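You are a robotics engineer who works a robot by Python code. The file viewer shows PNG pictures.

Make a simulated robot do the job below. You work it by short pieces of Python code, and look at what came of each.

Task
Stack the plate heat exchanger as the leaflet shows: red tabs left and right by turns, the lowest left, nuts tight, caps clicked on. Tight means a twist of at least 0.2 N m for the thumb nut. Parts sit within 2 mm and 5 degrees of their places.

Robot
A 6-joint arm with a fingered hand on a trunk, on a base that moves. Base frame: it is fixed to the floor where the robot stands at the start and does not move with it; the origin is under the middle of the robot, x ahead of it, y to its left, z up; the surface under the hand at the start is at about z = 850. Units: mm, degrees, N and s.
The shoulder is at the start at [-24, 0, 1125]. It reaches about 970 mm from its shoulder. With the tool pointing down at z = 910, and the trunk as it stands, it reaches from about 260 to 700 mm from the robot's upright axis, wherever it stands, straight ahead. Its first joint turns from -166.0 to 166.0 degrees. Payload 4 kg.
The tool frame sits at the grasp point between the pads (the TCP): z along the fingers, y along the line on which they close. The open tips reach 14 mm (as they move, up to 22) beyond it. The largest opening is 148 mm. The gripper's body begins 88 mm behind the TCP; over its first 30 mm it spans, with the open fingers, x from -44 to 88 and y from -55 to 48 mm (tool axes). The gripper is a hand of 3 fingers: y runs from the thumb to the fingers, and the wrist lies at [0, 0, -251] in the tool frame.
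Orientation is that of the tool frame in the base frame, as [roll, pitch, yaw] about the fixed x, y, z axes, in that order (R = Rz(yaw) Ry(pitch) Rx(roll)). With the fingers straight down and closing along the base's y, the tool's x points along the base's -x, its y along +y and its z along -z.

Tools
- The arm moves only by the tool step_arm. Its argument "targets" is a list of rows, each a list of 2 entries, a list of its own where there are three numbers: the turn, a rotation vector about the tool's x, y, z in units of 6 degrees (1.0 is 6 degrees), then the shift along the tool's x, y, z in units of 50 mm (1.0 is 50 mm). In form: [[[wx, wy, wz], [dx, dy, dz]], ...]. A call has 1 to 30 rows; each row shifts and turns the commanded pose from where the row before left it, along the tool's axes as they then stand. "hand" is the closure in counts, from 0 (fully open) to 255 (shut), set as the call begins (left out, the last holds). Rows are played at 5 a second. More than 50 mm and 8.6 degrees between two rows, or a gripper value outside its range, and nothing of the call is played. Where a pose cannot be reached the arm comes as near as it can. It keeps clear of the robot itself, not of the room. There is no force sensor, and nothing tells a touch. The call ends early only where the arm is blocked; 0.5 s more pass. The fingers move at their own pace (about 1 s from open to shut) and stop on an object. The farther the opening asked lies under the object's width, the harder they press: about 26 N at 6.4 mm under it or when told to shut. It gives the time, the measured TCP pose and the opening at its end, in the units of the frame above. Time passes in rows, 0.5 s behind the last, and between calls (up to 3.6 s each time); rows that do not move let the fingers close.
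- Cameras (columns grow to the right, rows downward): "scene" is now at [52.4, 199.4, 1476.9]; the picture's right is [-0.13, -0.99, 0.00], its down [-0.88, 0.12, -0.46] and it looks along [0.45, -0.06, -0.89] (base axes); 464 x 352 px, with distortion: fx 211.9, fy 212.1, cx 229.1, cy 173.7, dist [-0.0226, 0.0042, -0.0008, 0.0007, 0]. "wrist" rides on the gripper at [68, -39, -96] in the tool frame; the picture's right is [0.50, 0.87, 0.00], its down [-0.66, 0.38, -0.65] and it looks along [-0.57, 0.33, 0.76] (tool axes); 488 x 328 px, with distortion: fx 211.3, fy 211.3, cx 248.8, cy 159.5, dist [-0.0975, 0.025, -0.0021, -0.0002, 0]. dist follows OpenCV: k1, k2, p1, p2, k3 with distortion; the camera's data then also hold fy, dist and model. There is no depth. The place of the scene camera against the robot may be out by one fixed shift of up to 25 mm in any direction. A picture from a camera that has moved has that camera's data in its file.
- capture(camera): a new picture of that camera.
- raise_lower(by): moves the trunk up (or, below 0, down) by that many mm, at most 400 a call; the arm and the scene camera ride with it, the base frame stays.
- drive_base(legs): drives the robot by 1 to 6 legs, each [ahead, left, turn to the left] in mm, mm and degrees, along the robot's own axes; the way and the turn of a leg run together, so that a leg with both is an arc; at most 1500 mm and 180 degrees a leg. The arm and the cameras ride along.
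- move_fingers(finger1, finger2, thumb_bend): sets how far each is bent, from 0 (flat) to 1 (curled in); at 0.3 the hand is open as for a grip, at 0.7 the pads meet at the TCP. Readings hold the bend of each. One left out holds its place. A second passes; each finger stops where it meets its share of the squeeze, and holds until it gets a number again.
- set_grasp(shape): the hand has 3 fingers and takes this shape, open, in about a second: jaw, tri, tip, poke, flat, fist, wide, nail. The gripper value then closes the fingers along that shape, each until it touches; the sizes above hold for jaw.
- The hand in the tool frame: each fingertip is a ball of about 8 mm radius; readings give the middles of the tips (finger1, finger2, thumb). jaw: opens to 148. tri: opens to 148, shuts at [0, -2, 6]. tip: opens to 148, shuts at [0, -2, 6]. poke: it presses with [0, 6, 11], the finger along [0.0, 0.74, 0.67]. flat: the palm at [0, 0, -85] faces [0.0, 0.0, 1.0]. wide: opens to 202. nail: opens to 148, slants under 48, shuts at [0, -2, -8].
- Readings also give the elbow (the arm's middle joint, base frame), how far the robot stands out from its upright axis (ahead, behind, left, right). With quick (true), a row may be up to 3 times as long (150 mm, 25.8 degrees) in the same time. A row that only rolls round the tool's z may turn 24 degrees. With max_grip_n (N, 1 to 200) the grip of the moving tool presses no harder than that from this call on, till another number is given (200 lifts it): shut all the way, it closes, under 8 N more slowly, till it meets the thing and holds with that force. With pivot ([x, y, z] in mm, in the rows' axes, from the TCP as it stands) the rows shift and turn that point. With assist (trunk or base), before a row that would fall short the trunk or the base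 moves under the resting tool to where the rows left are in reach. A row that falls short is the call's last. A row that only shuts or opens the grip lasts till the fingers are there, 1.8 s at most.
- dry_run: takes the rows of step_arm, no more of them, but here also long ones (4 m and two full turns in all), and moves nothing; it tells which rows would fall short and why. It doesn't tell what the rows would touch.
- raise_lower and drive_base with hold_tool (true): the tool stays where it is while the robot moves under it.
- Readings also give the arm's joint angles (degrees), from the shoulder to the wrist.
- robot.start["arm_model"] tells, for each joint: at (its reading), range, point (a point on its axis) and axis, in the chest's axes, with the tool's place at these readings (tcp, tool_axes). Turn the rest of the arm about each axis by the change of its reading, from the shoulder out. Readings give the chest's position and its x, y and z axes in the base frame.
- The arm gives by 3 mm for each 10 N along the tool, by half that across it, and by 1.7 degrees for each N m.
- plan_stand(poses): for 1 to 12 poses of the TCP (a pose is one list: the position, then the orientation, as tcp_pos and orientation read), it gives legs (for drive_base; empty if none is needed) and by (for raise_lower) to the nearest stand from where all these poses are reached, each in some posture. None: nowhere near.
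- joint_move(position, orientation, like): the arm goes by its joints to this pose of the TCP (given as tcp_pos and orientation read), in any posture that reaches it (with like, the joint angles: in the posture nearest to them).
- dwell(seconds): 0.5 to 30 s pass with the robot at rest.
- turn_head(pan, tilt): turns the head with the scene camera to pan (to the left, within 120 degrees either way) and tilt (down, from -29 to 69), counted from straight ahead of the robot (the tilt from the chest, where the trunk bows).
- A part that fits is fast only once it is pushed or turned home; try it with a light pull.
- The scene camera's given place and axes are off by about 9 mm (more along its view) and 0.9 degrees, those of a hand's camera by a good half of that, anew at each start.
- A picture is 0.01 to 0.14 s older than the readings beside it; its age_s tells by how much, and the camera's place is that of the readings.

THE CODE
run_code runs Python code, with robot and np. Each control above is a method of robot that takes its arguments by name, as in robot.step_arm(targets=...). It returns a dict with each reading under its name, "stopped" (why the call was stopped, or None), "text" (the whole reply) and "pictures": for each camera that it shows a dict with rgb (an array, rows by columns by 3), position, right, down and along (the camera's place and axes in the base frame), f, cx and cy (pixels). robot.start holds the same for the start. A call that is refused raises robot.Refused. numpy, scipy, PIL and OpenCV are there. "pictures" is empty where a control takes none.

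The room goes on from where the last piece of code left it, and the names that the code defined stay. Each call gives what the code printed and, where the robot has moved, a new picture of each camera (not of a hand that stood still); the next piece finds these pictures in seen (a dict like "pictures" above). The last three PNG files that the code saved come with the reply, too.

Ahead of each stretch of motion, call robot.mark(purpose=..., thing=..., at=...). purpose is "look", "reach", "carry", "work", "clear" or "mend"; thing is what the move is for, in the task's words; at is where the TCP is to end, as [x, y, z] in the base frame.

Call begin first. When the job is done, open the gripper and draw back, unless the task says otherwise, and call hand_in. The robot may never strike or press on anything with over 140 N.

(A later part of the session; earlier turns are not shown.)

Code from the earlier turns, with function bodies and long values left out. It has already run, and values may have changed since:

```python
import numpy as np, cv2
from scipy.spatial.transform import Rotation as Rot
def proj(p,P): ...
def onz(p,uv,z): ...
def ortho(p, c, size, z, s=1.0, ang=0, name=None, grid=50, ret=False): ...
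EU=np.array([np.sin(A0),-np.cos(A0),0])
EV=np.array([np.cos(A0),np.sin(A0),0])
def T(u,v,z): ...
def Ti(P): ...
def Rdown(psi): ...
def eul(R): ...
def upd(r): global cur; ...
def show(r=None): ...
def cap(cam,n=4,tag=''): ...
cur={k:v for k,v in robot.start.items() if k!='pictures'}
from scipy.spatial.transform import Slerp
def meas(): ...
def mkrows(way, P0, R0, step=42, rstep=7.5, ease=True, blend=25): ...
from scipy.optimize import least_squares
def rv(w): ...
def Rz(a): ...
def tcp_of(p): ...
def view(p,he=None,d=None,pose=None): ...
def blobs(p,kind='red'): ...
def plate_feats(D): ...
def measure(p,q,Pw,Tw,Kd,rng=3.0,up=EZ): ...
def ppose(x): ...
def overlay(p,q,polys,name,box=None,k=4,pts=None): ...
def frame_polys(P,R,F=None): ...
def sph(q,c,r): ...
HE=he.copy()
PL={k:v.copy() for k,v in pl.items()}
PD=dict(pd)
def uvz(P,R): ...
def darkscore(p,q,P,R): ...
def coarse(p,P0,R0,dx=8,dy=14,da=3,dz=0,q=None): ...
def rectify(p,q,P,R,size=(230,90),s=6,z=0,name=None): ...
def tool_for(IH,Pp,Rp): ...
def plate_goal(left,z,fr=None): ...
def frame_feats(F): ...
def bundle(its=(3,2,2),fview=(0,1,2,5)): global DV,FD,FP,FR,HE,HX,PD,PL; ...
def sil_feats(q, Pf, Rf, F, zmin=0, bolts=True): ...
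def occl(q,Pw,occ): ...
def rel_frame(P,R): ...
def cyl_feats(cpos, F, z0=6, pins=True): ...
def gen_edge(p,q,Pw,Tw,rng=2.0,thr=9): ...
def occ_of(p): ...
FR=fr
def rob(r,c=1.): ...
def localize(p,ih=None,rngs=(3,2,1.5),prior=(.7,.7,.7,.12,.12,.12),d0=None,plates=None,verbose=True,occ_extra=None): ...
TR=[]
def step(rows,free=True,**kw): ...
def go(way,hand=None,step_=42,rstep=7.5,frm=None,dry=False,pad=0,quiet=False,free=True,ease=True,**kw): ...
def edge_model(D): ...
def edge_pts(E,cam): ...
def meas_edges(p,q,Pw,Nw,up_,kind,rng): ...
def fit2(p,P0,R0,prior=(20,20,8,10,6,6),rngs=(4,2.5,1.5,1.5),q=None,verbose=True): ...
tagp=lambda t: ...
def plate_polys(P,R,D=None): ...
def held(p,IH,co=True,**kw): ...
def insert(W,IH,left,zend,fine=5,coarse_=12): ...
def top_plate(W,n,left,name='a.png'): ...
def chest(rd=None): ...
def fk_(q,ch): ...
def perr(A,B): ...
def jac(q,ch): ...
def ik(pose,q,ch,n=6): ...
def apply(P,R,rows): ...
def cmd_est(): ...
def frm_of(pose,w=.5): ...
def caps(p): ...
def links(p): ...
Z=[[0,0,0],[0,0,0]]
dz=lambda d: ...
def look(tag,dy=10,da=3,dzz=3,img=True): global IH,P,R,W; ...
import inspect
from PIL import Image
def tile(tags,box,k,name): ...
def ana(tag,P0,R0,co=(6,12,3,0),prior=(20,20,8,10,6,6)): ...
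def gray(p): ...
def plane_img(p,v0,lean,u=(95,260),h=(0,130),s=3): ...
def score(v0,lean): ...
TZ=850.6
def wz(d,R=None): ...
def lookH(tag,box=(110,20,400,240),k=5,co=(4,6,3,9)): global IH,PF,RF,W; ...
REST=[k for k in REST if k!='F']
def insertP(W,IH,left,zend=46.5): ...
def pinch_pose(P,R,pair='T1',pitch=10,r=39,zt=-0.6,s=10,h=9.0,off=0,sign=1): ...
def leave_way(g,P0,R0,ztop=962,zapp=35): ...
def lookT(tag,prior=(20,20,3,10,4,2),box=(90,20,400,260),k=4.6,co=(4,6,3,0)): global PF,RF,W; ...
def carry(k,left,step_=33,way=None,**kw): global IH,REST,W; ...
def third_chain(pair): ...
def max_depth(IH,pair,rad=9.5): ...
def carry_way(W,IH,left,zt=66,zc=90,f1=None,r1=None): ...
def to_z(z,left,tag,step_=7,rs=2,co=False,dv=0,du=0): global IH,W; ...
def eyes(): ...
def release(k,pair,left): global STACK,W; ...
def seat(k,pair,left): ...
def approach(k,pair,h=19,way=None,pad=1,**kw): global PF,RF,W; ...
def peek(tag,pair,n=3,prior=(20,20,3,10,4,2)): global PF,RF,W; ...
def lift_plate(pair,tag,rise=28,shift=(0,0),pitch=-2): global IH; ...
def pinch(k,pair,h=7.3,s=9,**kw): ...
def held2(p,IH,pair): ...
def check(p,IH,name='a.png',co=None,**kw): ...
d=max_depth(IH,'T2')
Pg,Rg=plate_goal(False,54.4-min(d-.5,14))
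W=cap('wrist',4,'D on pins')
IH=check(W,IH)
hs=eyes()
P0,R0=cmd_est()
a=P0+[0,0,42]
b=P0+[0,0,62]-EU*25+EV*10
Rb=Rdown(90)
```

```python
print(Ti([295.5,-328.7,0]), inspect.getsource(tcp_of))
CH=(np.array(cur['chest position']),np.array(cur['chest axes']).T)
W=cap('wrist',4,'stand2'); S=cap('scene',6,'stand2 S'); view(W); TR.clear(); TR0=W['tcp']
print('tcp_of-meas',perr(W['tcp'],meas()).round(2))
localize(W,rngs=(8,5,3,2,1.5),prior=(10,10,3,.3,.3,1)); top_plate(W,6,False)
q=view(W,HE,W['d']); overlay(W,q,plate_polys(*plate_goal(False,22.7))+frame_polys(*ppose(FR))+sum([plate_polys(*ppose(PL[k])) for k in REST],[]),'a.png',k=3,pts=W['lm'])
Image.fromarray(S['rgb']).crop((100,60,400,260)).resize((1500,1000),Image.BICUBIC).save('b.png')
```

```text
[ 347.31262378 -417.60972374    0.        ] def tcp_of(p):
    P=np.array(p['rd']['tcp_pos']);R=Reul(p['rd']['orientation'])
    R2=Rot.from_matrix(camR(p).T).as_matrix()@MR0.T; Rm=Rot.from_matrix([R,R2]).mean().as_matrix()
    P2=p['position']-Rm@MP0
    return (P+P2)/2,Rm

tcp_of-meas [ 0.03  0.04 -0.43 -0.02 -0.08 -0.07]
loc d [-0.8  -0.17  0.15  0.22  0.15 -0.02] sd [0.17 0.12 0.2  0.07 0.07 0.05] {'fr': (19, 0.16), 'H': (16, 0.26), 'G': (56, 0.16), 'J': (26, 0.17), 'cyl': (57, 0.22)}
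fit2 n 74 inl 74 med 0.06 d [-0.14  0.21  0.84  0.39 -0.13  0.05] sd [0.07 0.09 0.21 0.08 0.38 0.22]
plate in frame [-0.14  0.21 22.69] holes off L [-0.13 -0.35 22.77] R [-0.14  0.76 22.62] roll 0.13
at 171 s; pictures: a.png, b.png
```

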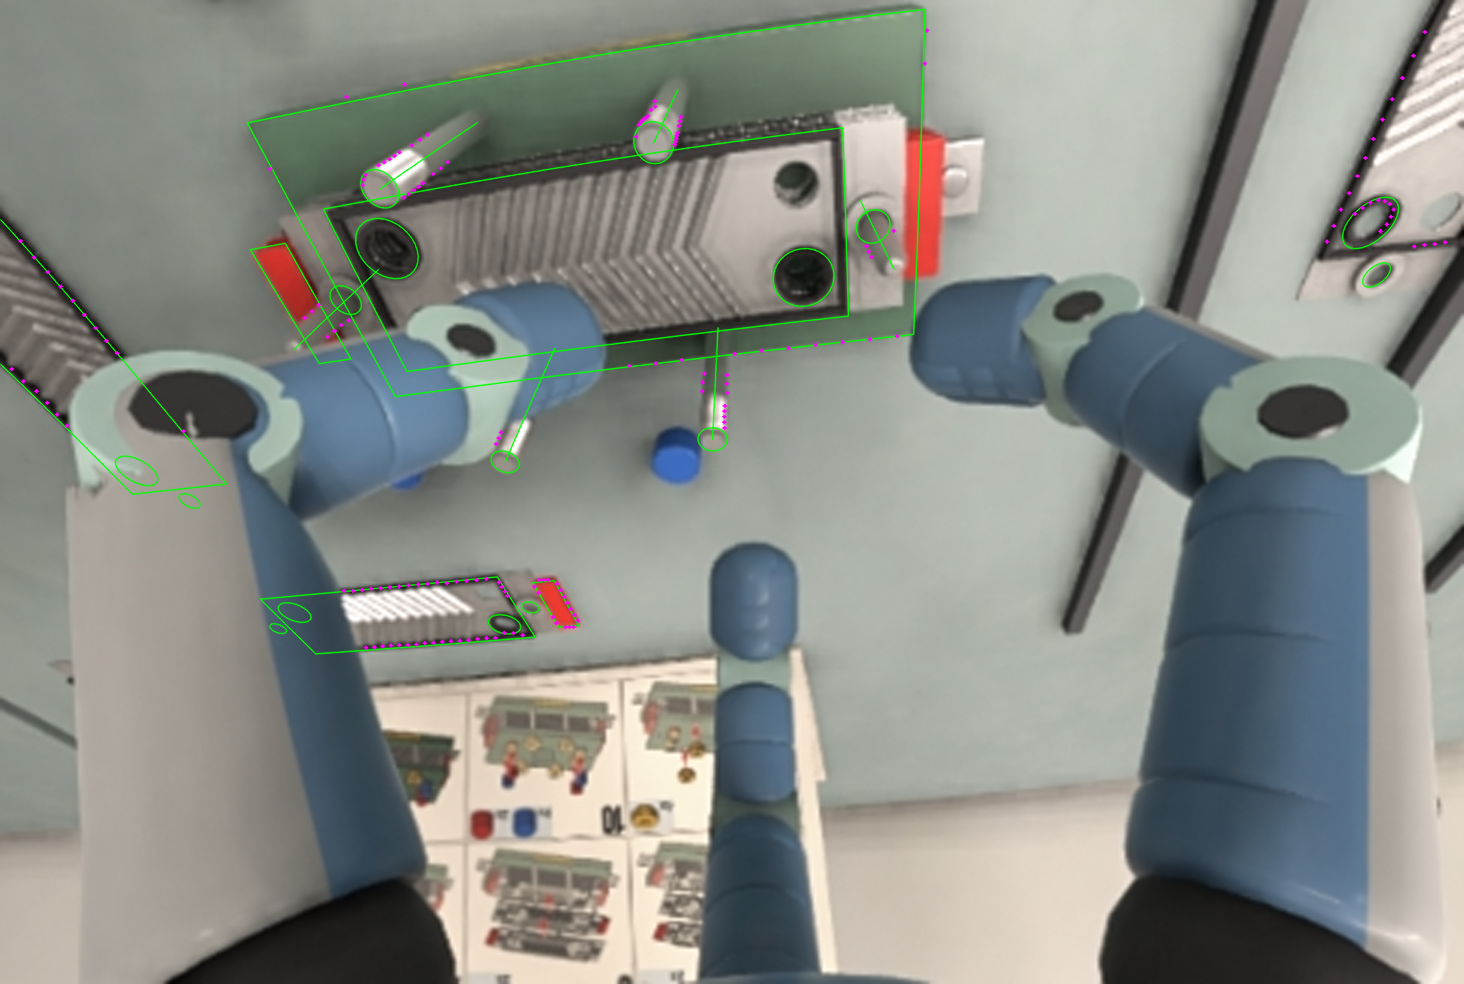

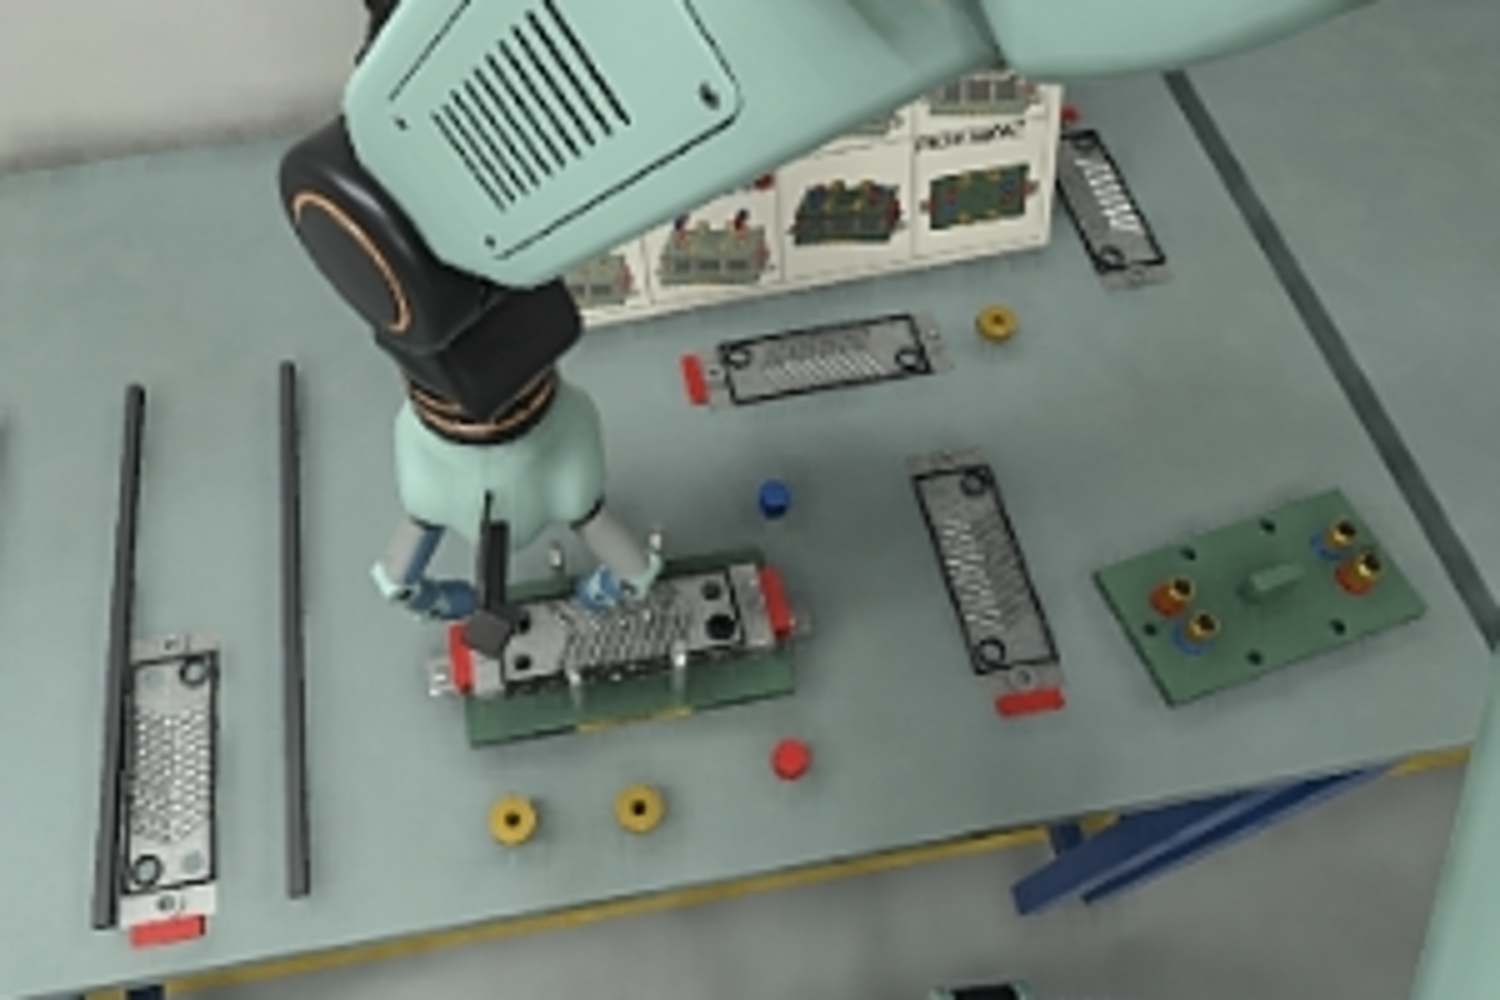

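```python
def sview(p,d):
    q={k:p[k] for k in('f','fy','cx','cy','dist','rgb','rgbf')}; Rr=rv(d[3:])
    q.update(position=np.array(p['position'])+d[:3],right=Rr@p['right'],down=Rr@p['down'],along=Rr@p['along']); return q
def tabc(k): P,R=ppose(PL[k]); return P+R@[96.2,0,1]
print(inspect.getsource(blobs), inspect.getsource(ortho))
print(blobs(S,'red'),blobs(S,'blue'),blobs(S,'yel'))
print([proj(sview(S,np.zeros(6)),tabc(k)).round(1) for k in 'GHJ'])
```

```text
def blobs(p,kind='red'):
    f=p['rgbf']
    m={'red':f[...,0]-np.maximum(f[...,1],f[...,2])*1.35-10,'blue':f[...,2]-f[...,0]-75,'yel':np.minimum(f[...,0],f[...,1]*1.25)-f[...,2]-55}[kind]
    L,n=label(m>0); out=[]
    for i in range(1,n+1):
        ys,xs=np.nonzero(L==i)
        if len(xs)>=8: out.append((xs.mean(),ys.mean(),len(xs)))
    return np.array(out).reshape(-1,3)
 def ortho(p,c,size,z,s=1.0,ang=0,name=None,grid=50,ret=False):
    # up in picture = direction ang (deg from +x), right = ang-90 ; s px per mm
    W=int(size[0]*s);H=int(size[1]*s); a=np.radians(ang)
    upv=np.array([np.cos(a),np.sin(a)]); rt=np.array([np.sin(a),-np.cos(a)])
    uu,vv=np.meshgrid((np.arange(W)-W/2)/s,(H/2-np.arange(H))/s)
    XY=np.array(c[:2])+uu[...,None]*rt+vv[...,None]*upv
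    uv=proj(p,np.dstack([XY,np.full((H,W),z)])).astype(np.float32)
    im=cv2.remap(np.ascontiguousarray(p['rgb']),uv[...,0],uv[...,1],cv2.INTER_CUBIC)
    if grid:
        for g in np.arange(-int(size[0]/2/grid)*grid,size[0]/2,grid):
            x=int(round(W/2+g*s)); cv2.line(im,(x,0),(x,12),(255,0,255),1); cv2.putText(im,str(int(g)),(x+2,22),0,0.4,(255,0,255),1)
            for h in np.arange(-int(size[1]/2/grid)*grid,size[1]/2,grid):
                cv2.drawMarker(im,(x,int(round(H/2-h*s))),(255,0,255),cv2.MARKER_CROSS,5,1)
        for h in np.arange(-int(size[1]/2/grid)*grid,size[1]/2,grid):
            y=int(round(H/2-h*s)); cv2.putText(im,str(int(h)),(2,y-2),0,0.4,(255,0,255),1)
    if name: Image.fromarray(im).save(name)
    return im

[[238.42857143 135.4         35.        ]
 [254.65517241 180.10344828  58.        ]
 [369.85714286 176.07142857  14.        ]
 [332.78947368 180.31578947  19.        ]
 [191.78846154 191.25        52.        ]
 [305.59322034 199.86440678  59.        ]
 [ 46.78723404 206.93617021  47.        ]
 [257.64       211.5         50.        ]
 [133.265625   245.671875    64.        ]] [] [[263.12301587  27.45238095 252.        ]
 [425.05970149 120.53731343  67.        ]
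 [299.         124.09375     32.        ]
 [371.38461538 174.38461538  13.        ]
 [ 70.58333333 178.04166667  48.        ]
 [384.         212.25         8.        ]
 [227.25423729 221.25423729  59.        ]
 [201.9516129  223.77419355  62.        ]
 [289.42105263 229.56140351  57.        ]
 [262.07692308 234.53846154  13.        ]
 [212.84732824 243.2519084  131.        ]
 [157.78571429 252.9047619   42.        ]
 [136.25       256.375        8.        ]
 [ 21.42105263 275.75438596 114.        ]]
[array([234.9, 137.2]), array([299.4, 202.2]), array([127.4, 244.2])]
at 171 s; pictures: none, as the robot has not moved
```

```python
def scene_cal(S,d0=None,pts=None,plates=None,rngs=(2.5,1.5,1.2)):
    d=np.zeros(6) if d0 is None else np.array(d0); pr=np.array([20,20,20,1,1,1])
    if pts: 
        X=np.array([a for a,b in pts]);U=np.array([b for a,b in pts]); d=least_squares(lambda d:np.r_[((proj(sview(S,d),X)-U)/.4).ravel(),d/pr],d).x
    Pf,Tf,Kf=plate_feats(PD); Pq,Rq=ppose(FR)
    for g in rngs:
        q=sview(S,d); X=[];U=[];N=[]
        for k in (plates or REST):
            P,R=ppose(PL[k]); Pw=P+Pf@R.T; m=measure(S,q,Pw,Tf@R.T,Kf,rng=max(g,2)); X.append(Pw[m[0]]);U.append(m[1]);N.append(m[2])
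        X,U,N=map(np.concatenate,(X,U,N)); raw=lambda d:((proj(sview(S,d),X)-U)*N).sum(1)
        ex=(lambda d:((proj(sview(S,d),np.array([a for a,b in pts]))-np.array([b for a,b in pts]))/.4).ravel()) if pts else (lambda d:[])
        s=least_squares(lambda d:np.r_[rob(raw(d)/.5,1.5),ex(d),d/pr],d); d=s.x
    print('scene d',d.round(2),'n',len(X),'med',np.median(np.abs(raw(d))).round(2)); return d
SD=scene_cal(S,pts=[(tabc('G'),(238.43,135.4)),(tabc('H'),(305.6,199.86)),(tabc('J'),(133.27,245.67))])
qS=sview(S,SD)
ortho(qS,T(530,90,0),(400,640),852.5,s=2,ang=37,name='a.png',grid=50)
ortho(qS,T(-100,-130,0),(260,280),853,s=4,ang=37,name='b.png',grid=20)
for nm,px,z in [('r1',(257.64,211.5),858),('r2',(46.79,206.94),858),('n3',(299,124.1),858),('n4',(70.58,178.04),858),('n2',(227.25,221.25),858),('n1',(201.95,223.77),858)]: print(nm,Ti(onz(qS,px,z)).round(1))
```

```text
scene d [-24.    43.37 -10.76  -1.87  -1.04  -1.61] n 89 med 0.22
r1 [ 238.2 -187.7  858. ]
r2 [-372.9  -76.5  858. ]
n3 [470.9 115.8 858. ]
n4 [-319.3   10.9  858. ]
n2 [ 143.9 -201.9  858. ]
n1 [  70.9 -197.4  858. ]
at 171 s; pictures: a.png, b.png
```

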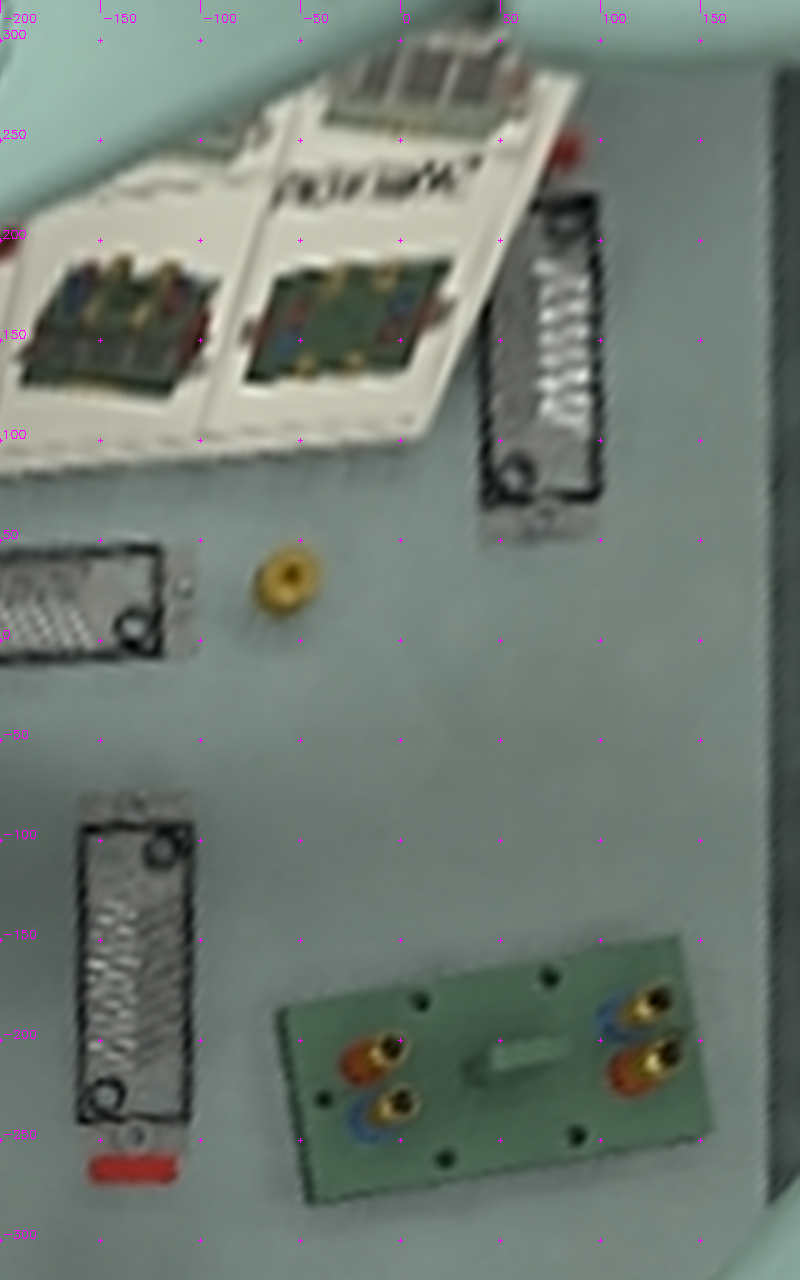

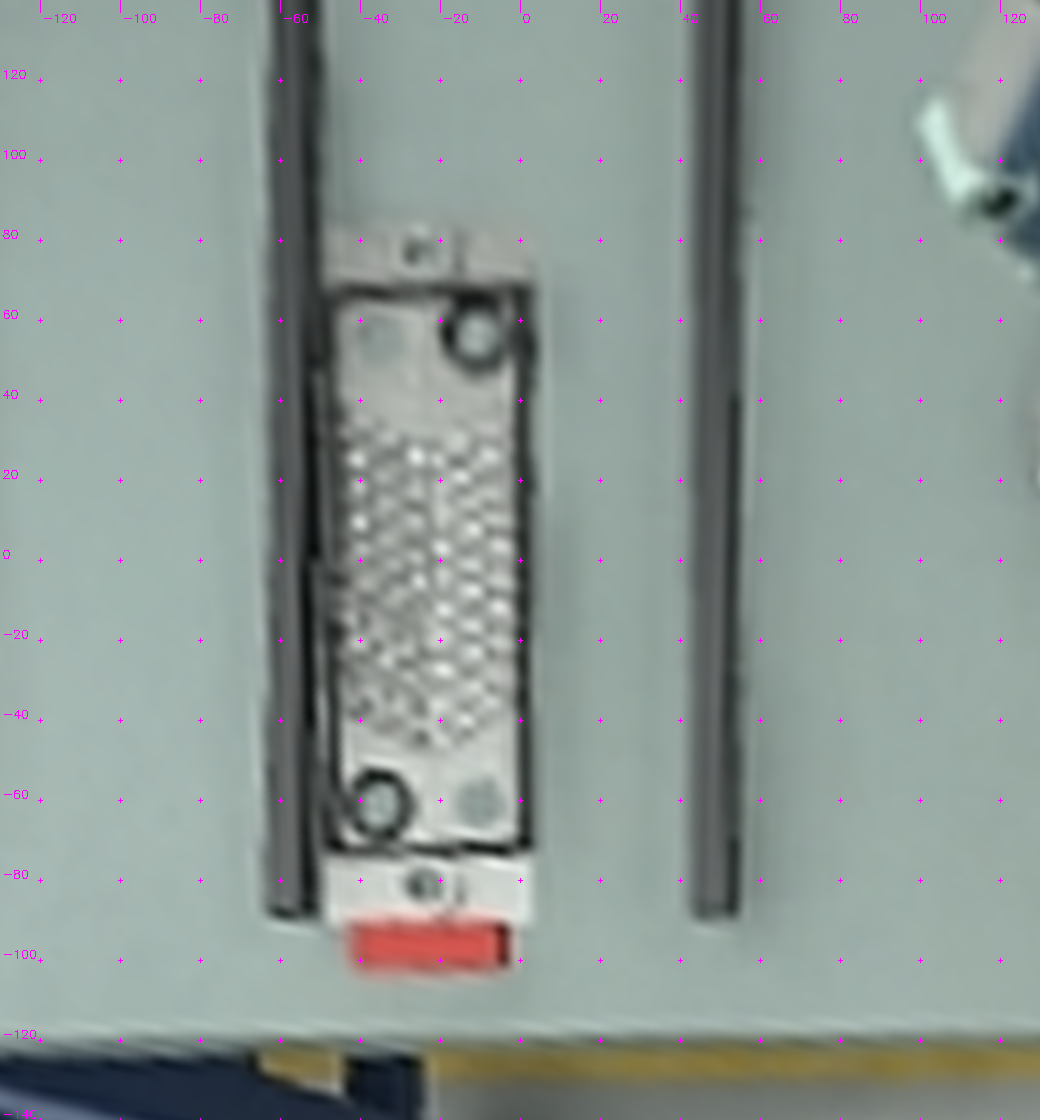

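```python
def tip_pose(X,head,tilt,i=0,r=39,zt=0):
    # finger i's ball at X, pointing inward along uv angle head, the other two tips raised by tilt
    rad=[np.array([.866025,.5,0]),np.array([-.866025,.5,0]),np.array([0,-1.,0])][i]; M=np.c_[rad,np.cross([0,0,1],rad),[0,0,1]]
    a=-(np.cos(np.radians(head))*EU+np.sin(np.radians(head))*EV); z=np.array([0,0,-1.]); b=np.cross(z,a); t=np.radians(tilt)
    Rt=np.c_[a*np.cos(t)+z*np.sin(t),b,z*np.cos(t)-a*np.sin(t)]@M.T
    return X-Rt@(r*rad+[0,0,zt]),Rt
g=tip_pose(T(-158,-231,TZ+28),0,14); print(Ti(g[0]),eul(g[1]))
P0,R0=cmd_est(); sl=Slerp([0,1],Rot.from_matrix([R0,g[1]])); way=[]
for f,z,fr in [(.4,P0[2]-12,.4),(.9,g[0][2]+22,1),(1,g[0][2],1)]:
    X=P0+(g[0]-P0)*f; X[2]=z; way.append((X,sl(fr).as_matrix()))
robot.mark(purpose='reach',thing='plate 7',at=[float(x) for x in g[0]])
go(way,frm=(P0,R0),dry=True); go(way,frm=(P0,R0),pad=1)
W=cap('wrist',4,'pre J push'); q=view(W); Pt,Rt=W['tcp']
PF,RF=ana('pre J push',*ppose(PL['J']),co=(4,6,3,0),prior=(20,20,2,10,1,1))
overlay(W,q,plate_polys(PF,RF)+[sph(q,Pt+Rt@c,8) for c in cur['fingertips']],'a.png',k=3,pts=W['m'])
ortho(q,T(-110,-190,0),(180,160),859,s=6,ang=37,name='b.png',grid=10);
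```

```text
[-120.15849314 -231.          888.03494733] [-172.8939371    12.09366684  157.75371754]
8 every row is in reach
t 173.2 stopped None tcp [161.2, 157.3, 887.5] uvz [-121.6 -232.4  887.5] ori [-172.9, 12.0, 157.8] w 62.2 nail bend [0.54, 0.54, 0.46] 
 tips [[34.4, 19.1, 0.4], [-33.9, 20.5, 0.4], [-0.8, -38.5, -0.1]] 
 q [-69.2, 44.6, 0.0, 88.4, -14.0, 58.4, 48.0] base [295.5, -328.7, 36.5] chest [252.6, -360.9, 1129.3]
 err uvz [-1.49 -1.38 -0.53] rot [0.04 0.08 0.05]
pre J push plate [-125.62 -129.05  852.97  -89.06    0.41   -0.08] tcp z 887.9 
   tips in plate [[102.9, -35.4, 25.2], [68.4, 22.0, 38.8], [136.1, 21.6, 39.6]] tip z [np.float64(878.1), np.float64(892.1), np.float64(892.9)]
at 173 s; pictures: scene, wrist, a.png, b.png
```

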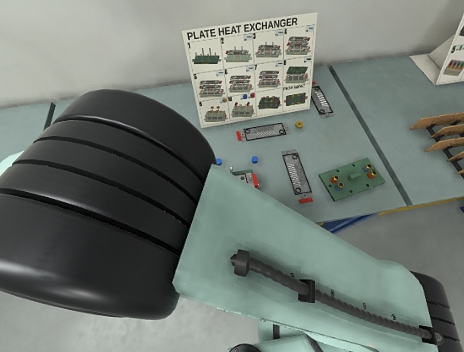

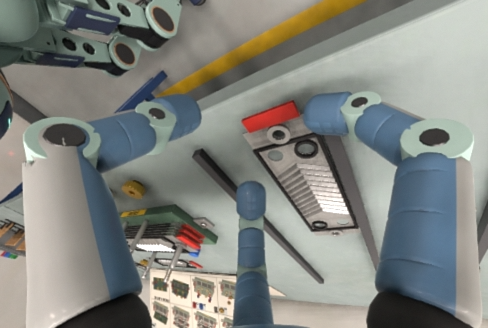

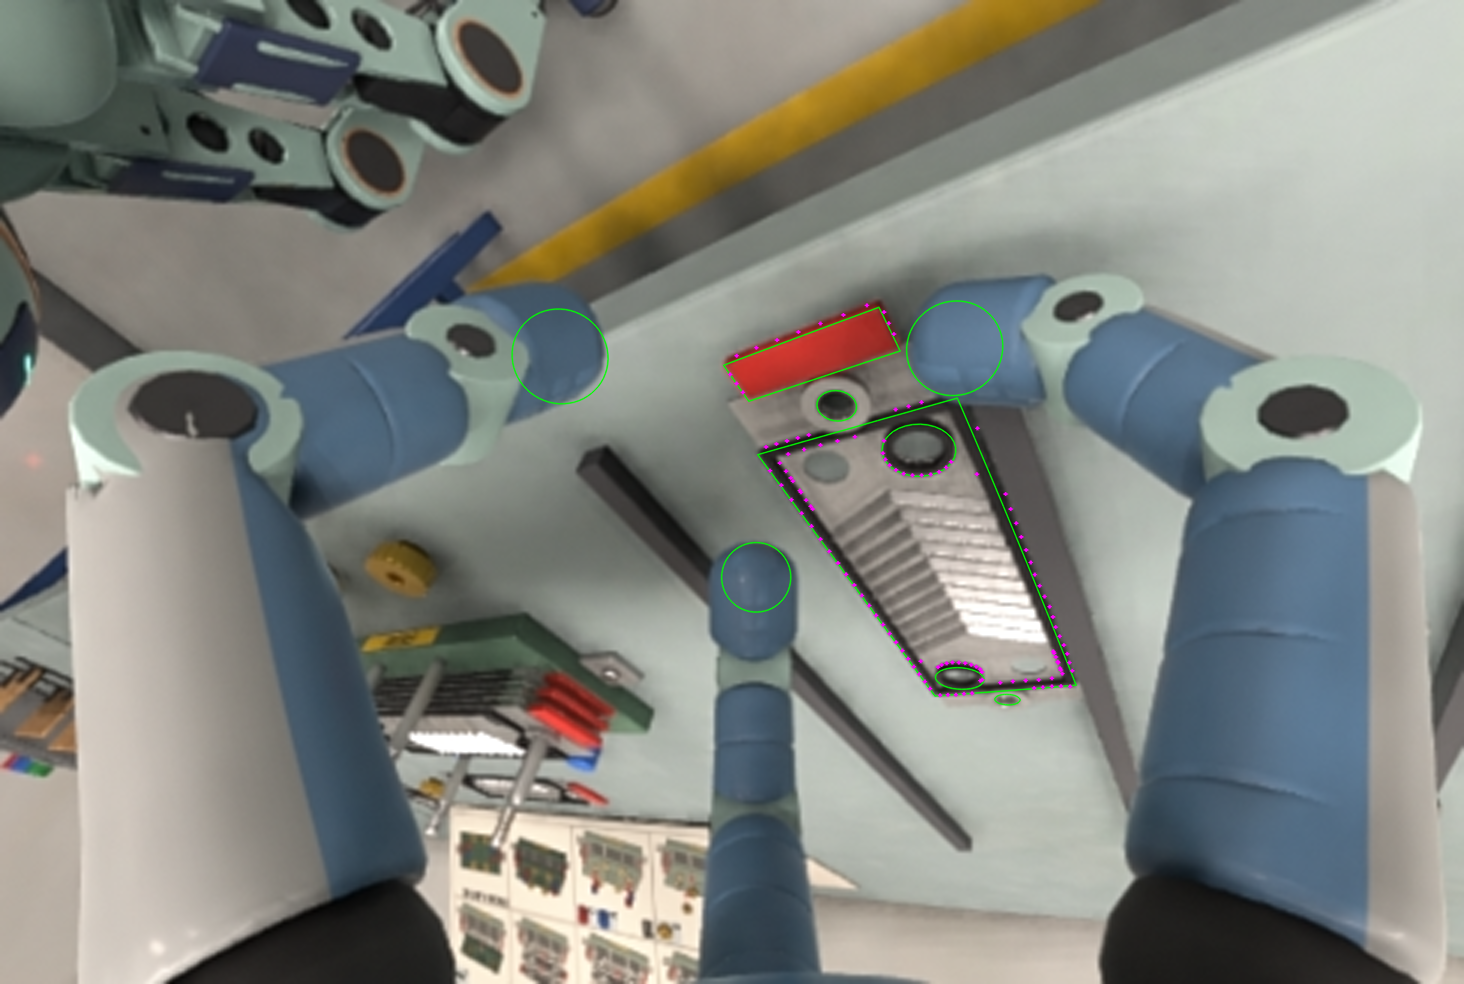

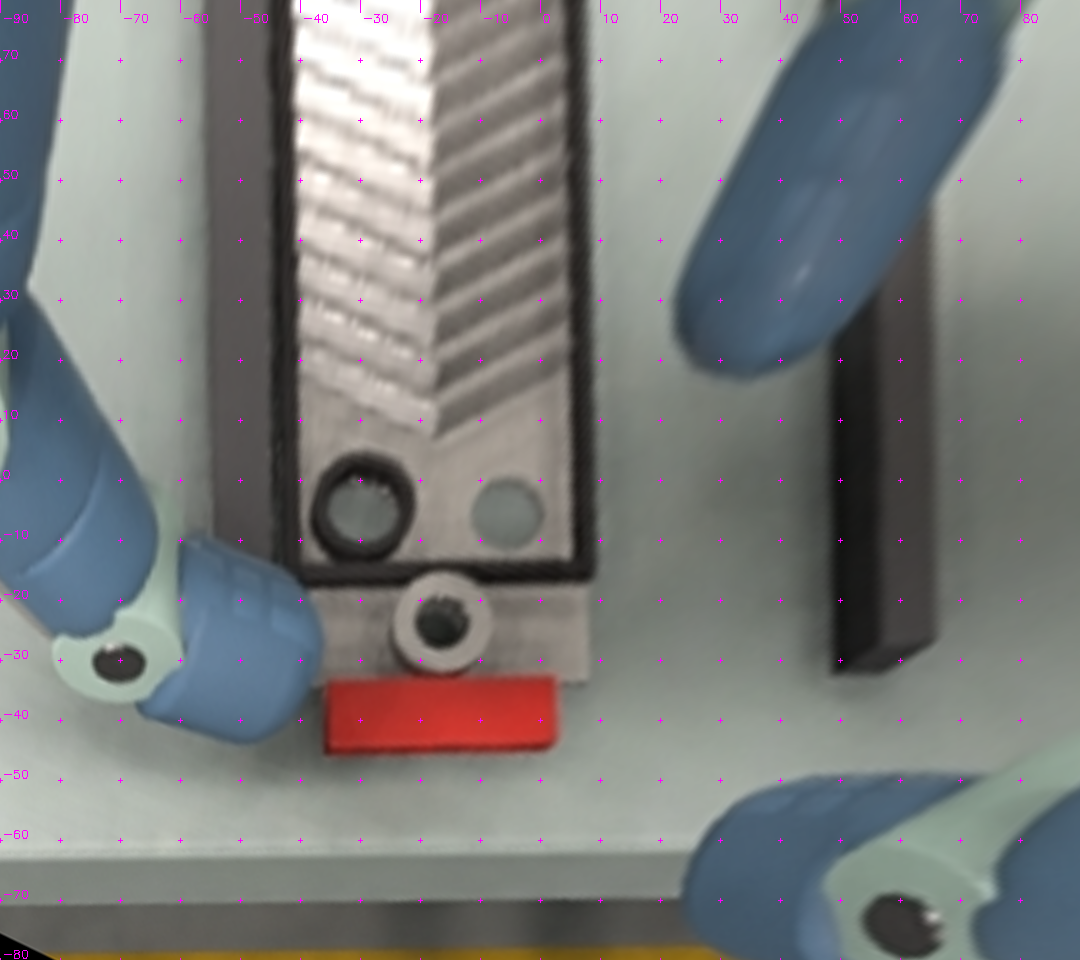

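```python
piv=T(-155,-39,0); hz=TZ+9.9; P0,R0=W['tcp']
def arc(X,a): Y=piv+Rz(a)@(X-piv); Y[2]=X[2]; return Y
X0=T(-155.5,-228.3,hz); Xc=T(-147.7,-228.3,hz)
w1=[tip_pose(X0+[0,0,8],0,14),tip_pose(X0,0,14)]
w2=[tip_pose(Xc,0,14)]+[tip_pose(arc(Xc,a),a,14) for a in (4.5,9,13.5)]
Pn,Rn=arc(PF,13.5),Rz(13.5)@RF
g=pinch_pose(Pn,Rn,'T1',h=23,s=9,zt=0)
up_=tip_pose(arc(Xc,12.8)+[0,0,16],13.5,14)
robot.mark(purpose='reach',thing='plate 7',at=[float(x) for x in w1[-1][0]])
step(mkrows(w1,P0,R0,step=8,ease=False),free=False)
robot.mark(purpose='work',thing='plate 7',at=[float(x) for x in w2[-1][0]])
step(mkrows(w2,*w1[-1],step=11,rstep=4,ease=True),free=False)
W=cap('wrist',3,'J pushed'); q=view(W); PF,RF=ana('J pushed',Pn,Rn,co=(6,9,4.5,0),prior=(20,20,2,10,1,1)); Pt,Rt=W['tcp']
overlay(W,q,plate_polys(PF,RF)+[sph(q,Pt+Rt@c,8) for c in cur['fingertips']],'a.png',k=3,pts=W['m'])
ortho(q,T(-110,-150,0),(180,240),859,s=4,ang=37,name='b.png',grid=10);
```

```text
J pushed plate [-105.78 -121.11  853.76  -74.41    0.22   -0.06] tcp z 871.1 
   tips in plate [[95.4, -23.7, 7.4], [62.5, 34.5, 21.5], [130.1, 32.4, 21.8]] tip z [np.float64(861.2), np.float64(875.4), np.float64(875.8)]
at 176 s; pictures: scene, wrist, a.png, b.png
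```

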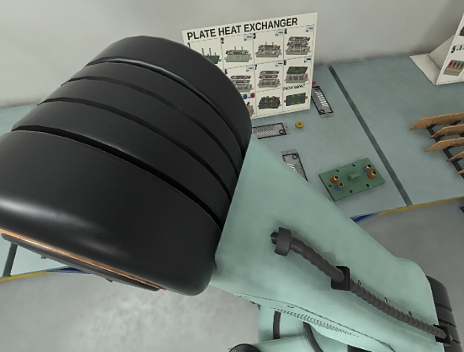

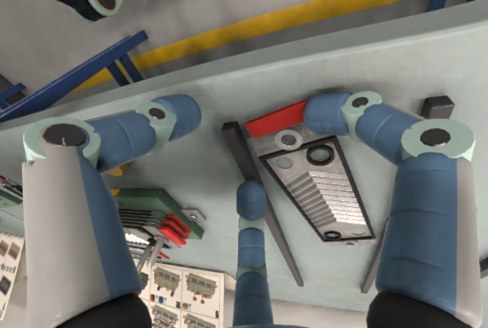

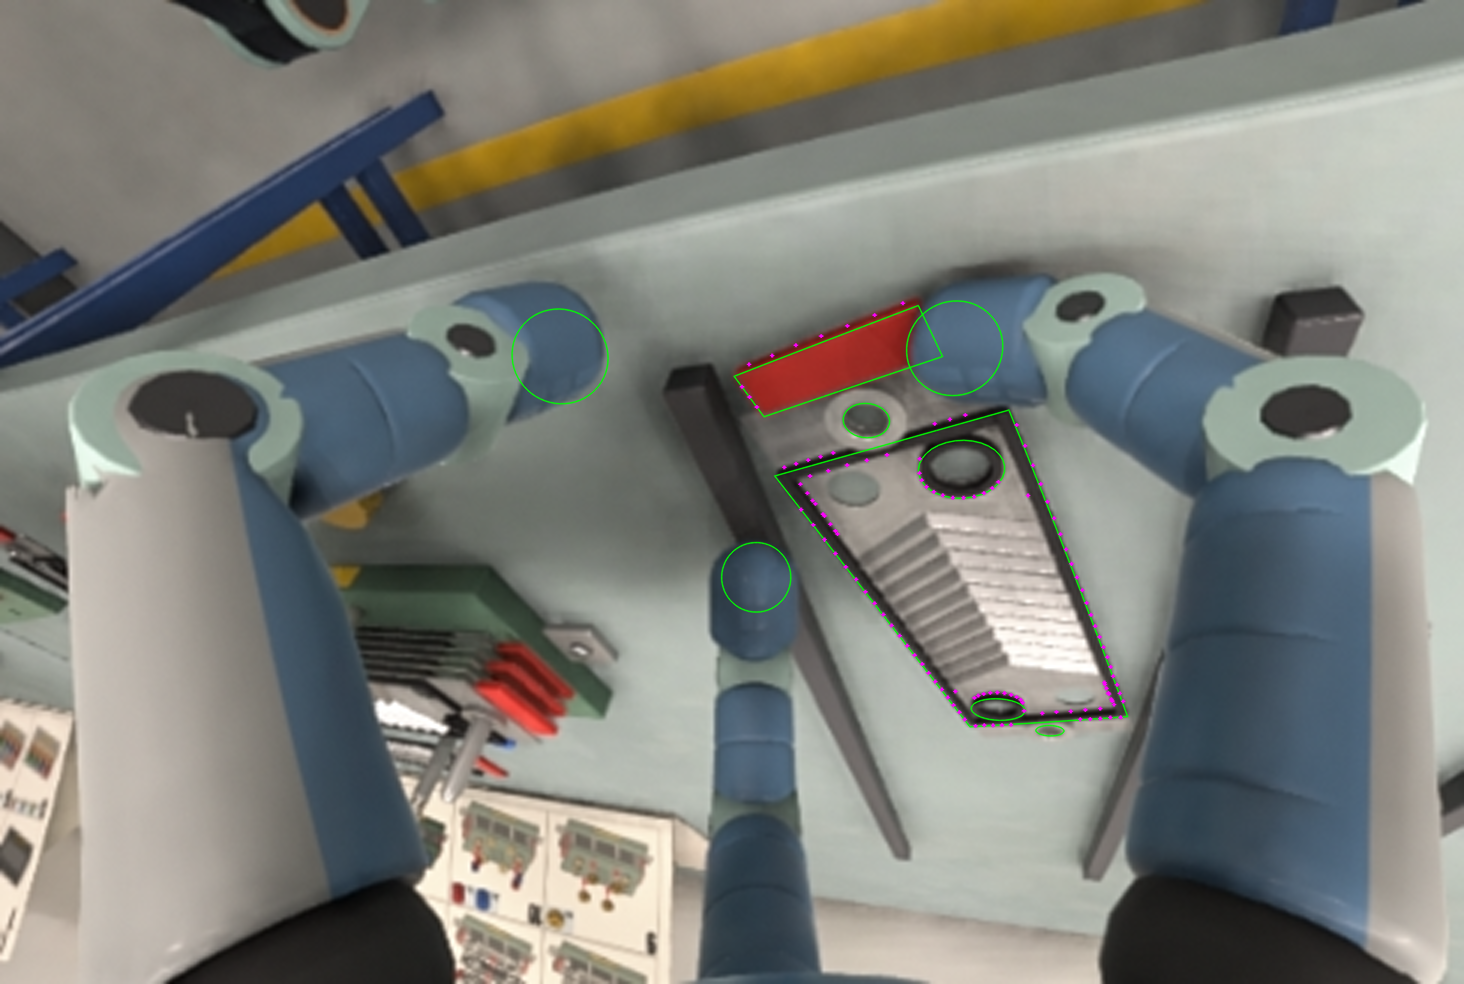

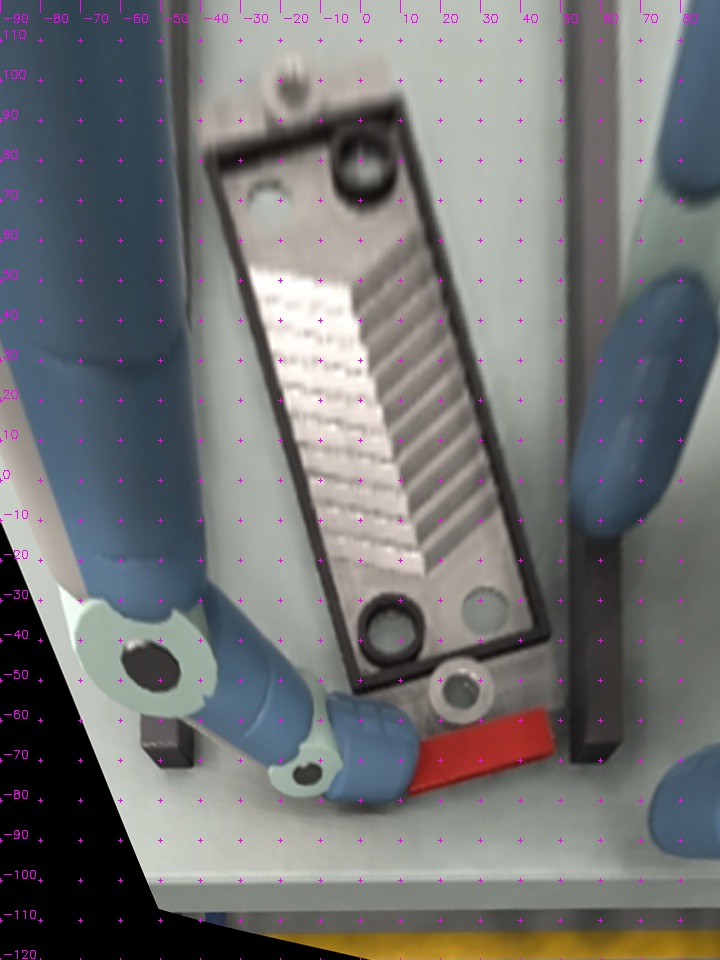

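```python
PL['J']=np.r_[uvz(PF,RF)[:2],852.75,uvz(PF,RF)[3],0,0]
g=pinch_pose(*ppose(PL['J']),'T1',h=21,s=9)
P0,R0=cmd_est(); sl=Slerp([0,1],Rot.from_matrix([R0,g[1]]))
way=[(P0-EU*3+[0,0,15],R0),(g[0]*.85+P0*.15+[0,0,9],sl(1).as_matrix()),g]
CP='T1'; approach('J','T1',h=21,way=way)
```

```text
cmd-meas [ 2.06  0.86  0.88  0.22  0.07 -0.2 ]
7 every row is in reach
t 177.6 stopped None tcp [277.7, 235.3, 874.1] uvz [-113.8  -92.4  874.1] ori [175.1, 8.5, -158.0] w 62.2 nail bend [0.55, 0.54, 0.46] 
 tips [[34.9, 19.8, -0.5], [-33.9, 20.5, 0.4], [-0.8, -38.5, -0.1]] 
 q [-56.5, 41.1, 0.0, 94.5, -22.5, 34.7, -2.3] base [295.4, -328.7, 36.5] chest [252.5, -360.9, 1129.3]
 err uvz [-0.44  1.44 -0.3 ] rot [-0.18  0.09 -0.23]
pre J plate [-105.55 -122.07  852.    -74.4     0.13    0.13] tcp z 874.0 
   tips in plate [[-10.7, -34.4, 19.0], [-69.8, -0.3, 28.1], [-12.2, 33.9, 18.8]] tip z [np.float64(871.0), np.float64(880.3), np.float64(871.0)]
at 178 s; pictures: scene, wrist, a.png
```

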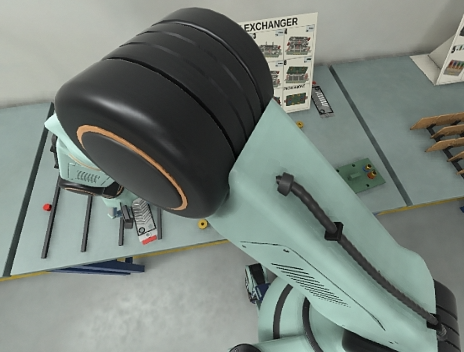

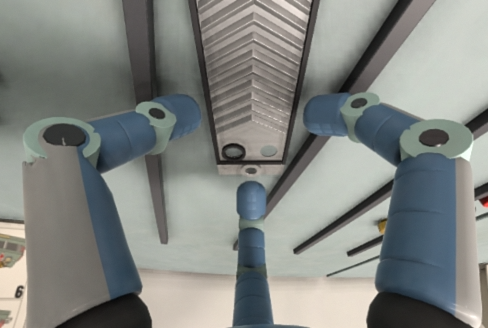

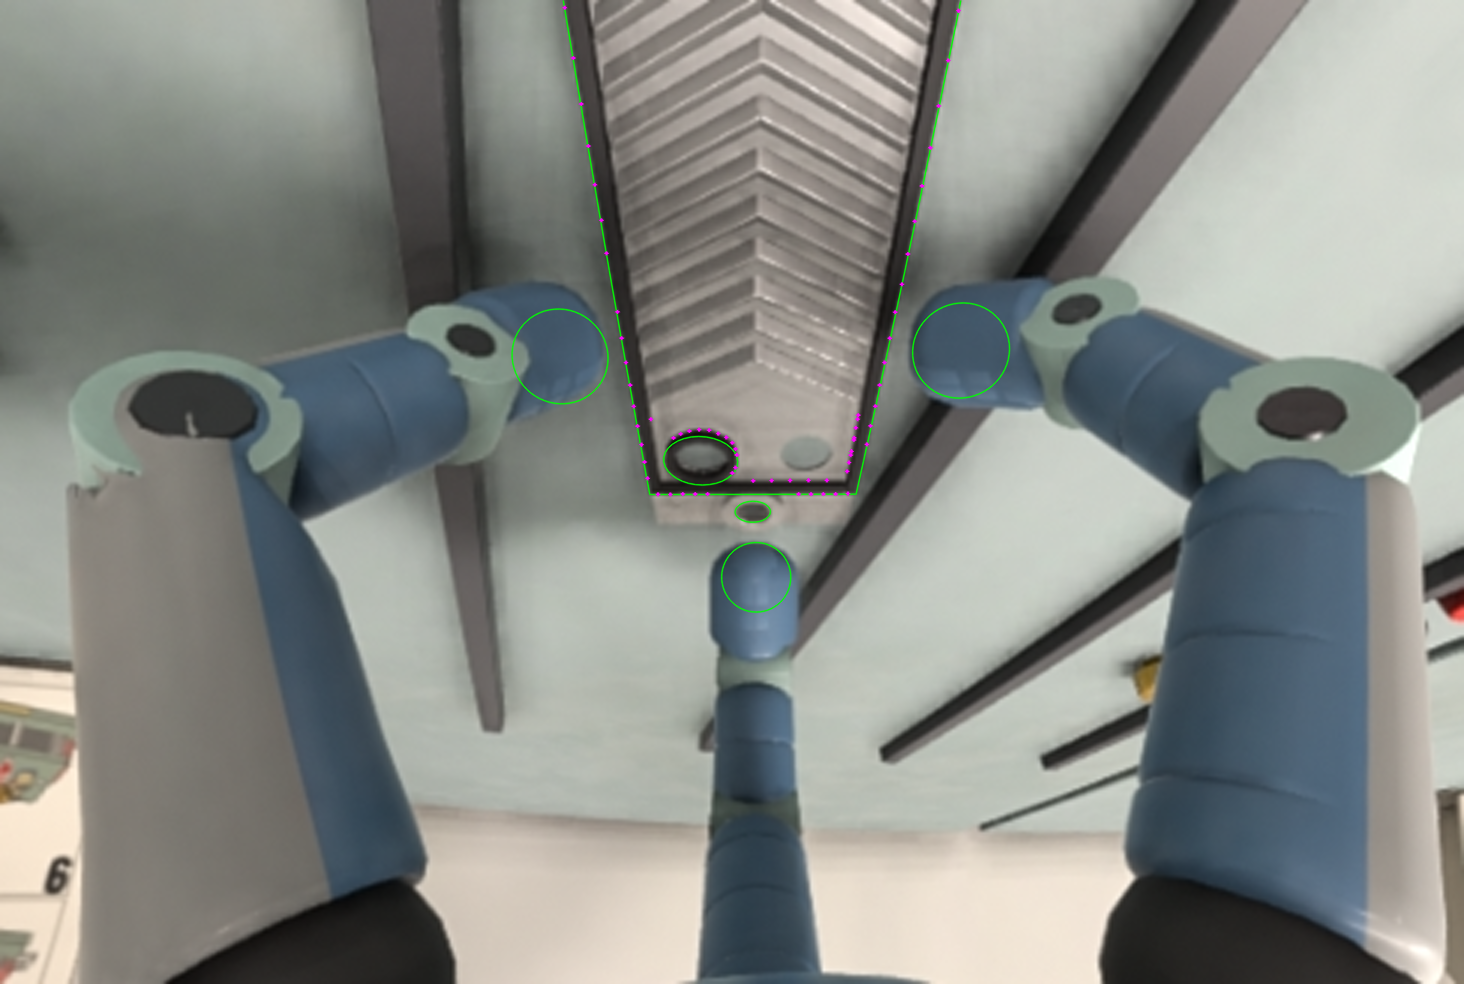

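```python
pinch('J','T1',rise=32,pitch=-3)
```

```text
touch J plate [-105.31 -122.47  853.07  -74.38    0.15    0.13] tcp z 863.4 
   tips in plate [[-7.4, -33.5, 7.1], [-66.7, -0.0, 16.8], [-9.5, 34.8, 7.2]] tip z [np.float64(860.1), np.float64(870.1), np.float64(860.4)]
goal z 860.6
grip J plate [-106.03 -120.31  852.06  -76.19    0.27    0.24] tcp z 859.9 
   tips in plate [[-11.7, -32.1, 7.6], [-40.2, -0.5, 19.0], [-10.6, 28.4, 7.1]] tip z [np.float64(859.5), np.float64(871.2), np.float64(859.4)]
hold J plate [-106.83 -118.82  853.32  -78.5     0.15    0.35] tcp z 857.4 
   tips in plate [[-7.6, -31.4, 6.3], [-43.4, -1.9, 17.2], [-8.3, 33.1, 5.4]] tip z [np.float64(859.6), np.float64(870.8), np.float64(858.9)]
every row is in reach
t 181.8 stopped None tcp [280.5, 235.3, 885.8] uvz [-112.1  -90.2  885.8] ori [-178.7, -2.3, -161.7] w 46.1 nail bend [0.57, 0.69, 0.43] 
 tips [[30.9, 20.2, -5.4], [-18.4, 11.5, -10.1], [-0.1, -36.5, -4.6]] 
 q [-52.8, 44.4, 0.0, 83.6, -5.5, 49.6, -15.8] base [295.4, -328.7, 36.5] chest [251.7, -361.1, 1128.7]
lift J plate [-108.11 -117.2   885.47  -79.04    0.35   -2.64] tcp z 885.9 
   tips in plate [[-10.2, -32.0, 7.3], [-48.7, -0.1, 11.8], [-9.1, 32.6, 6.1]] tip z [np.float64(892.1), np.float64(895.0), np.float64(891.3)]
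lift J [('F', 114, 54.5, -21.0), ('F', 413, 65.3, -51.7), ('T', 104, 55.5, -17.7)]
at 182 s; pictures: scene, wrist, a.png
```

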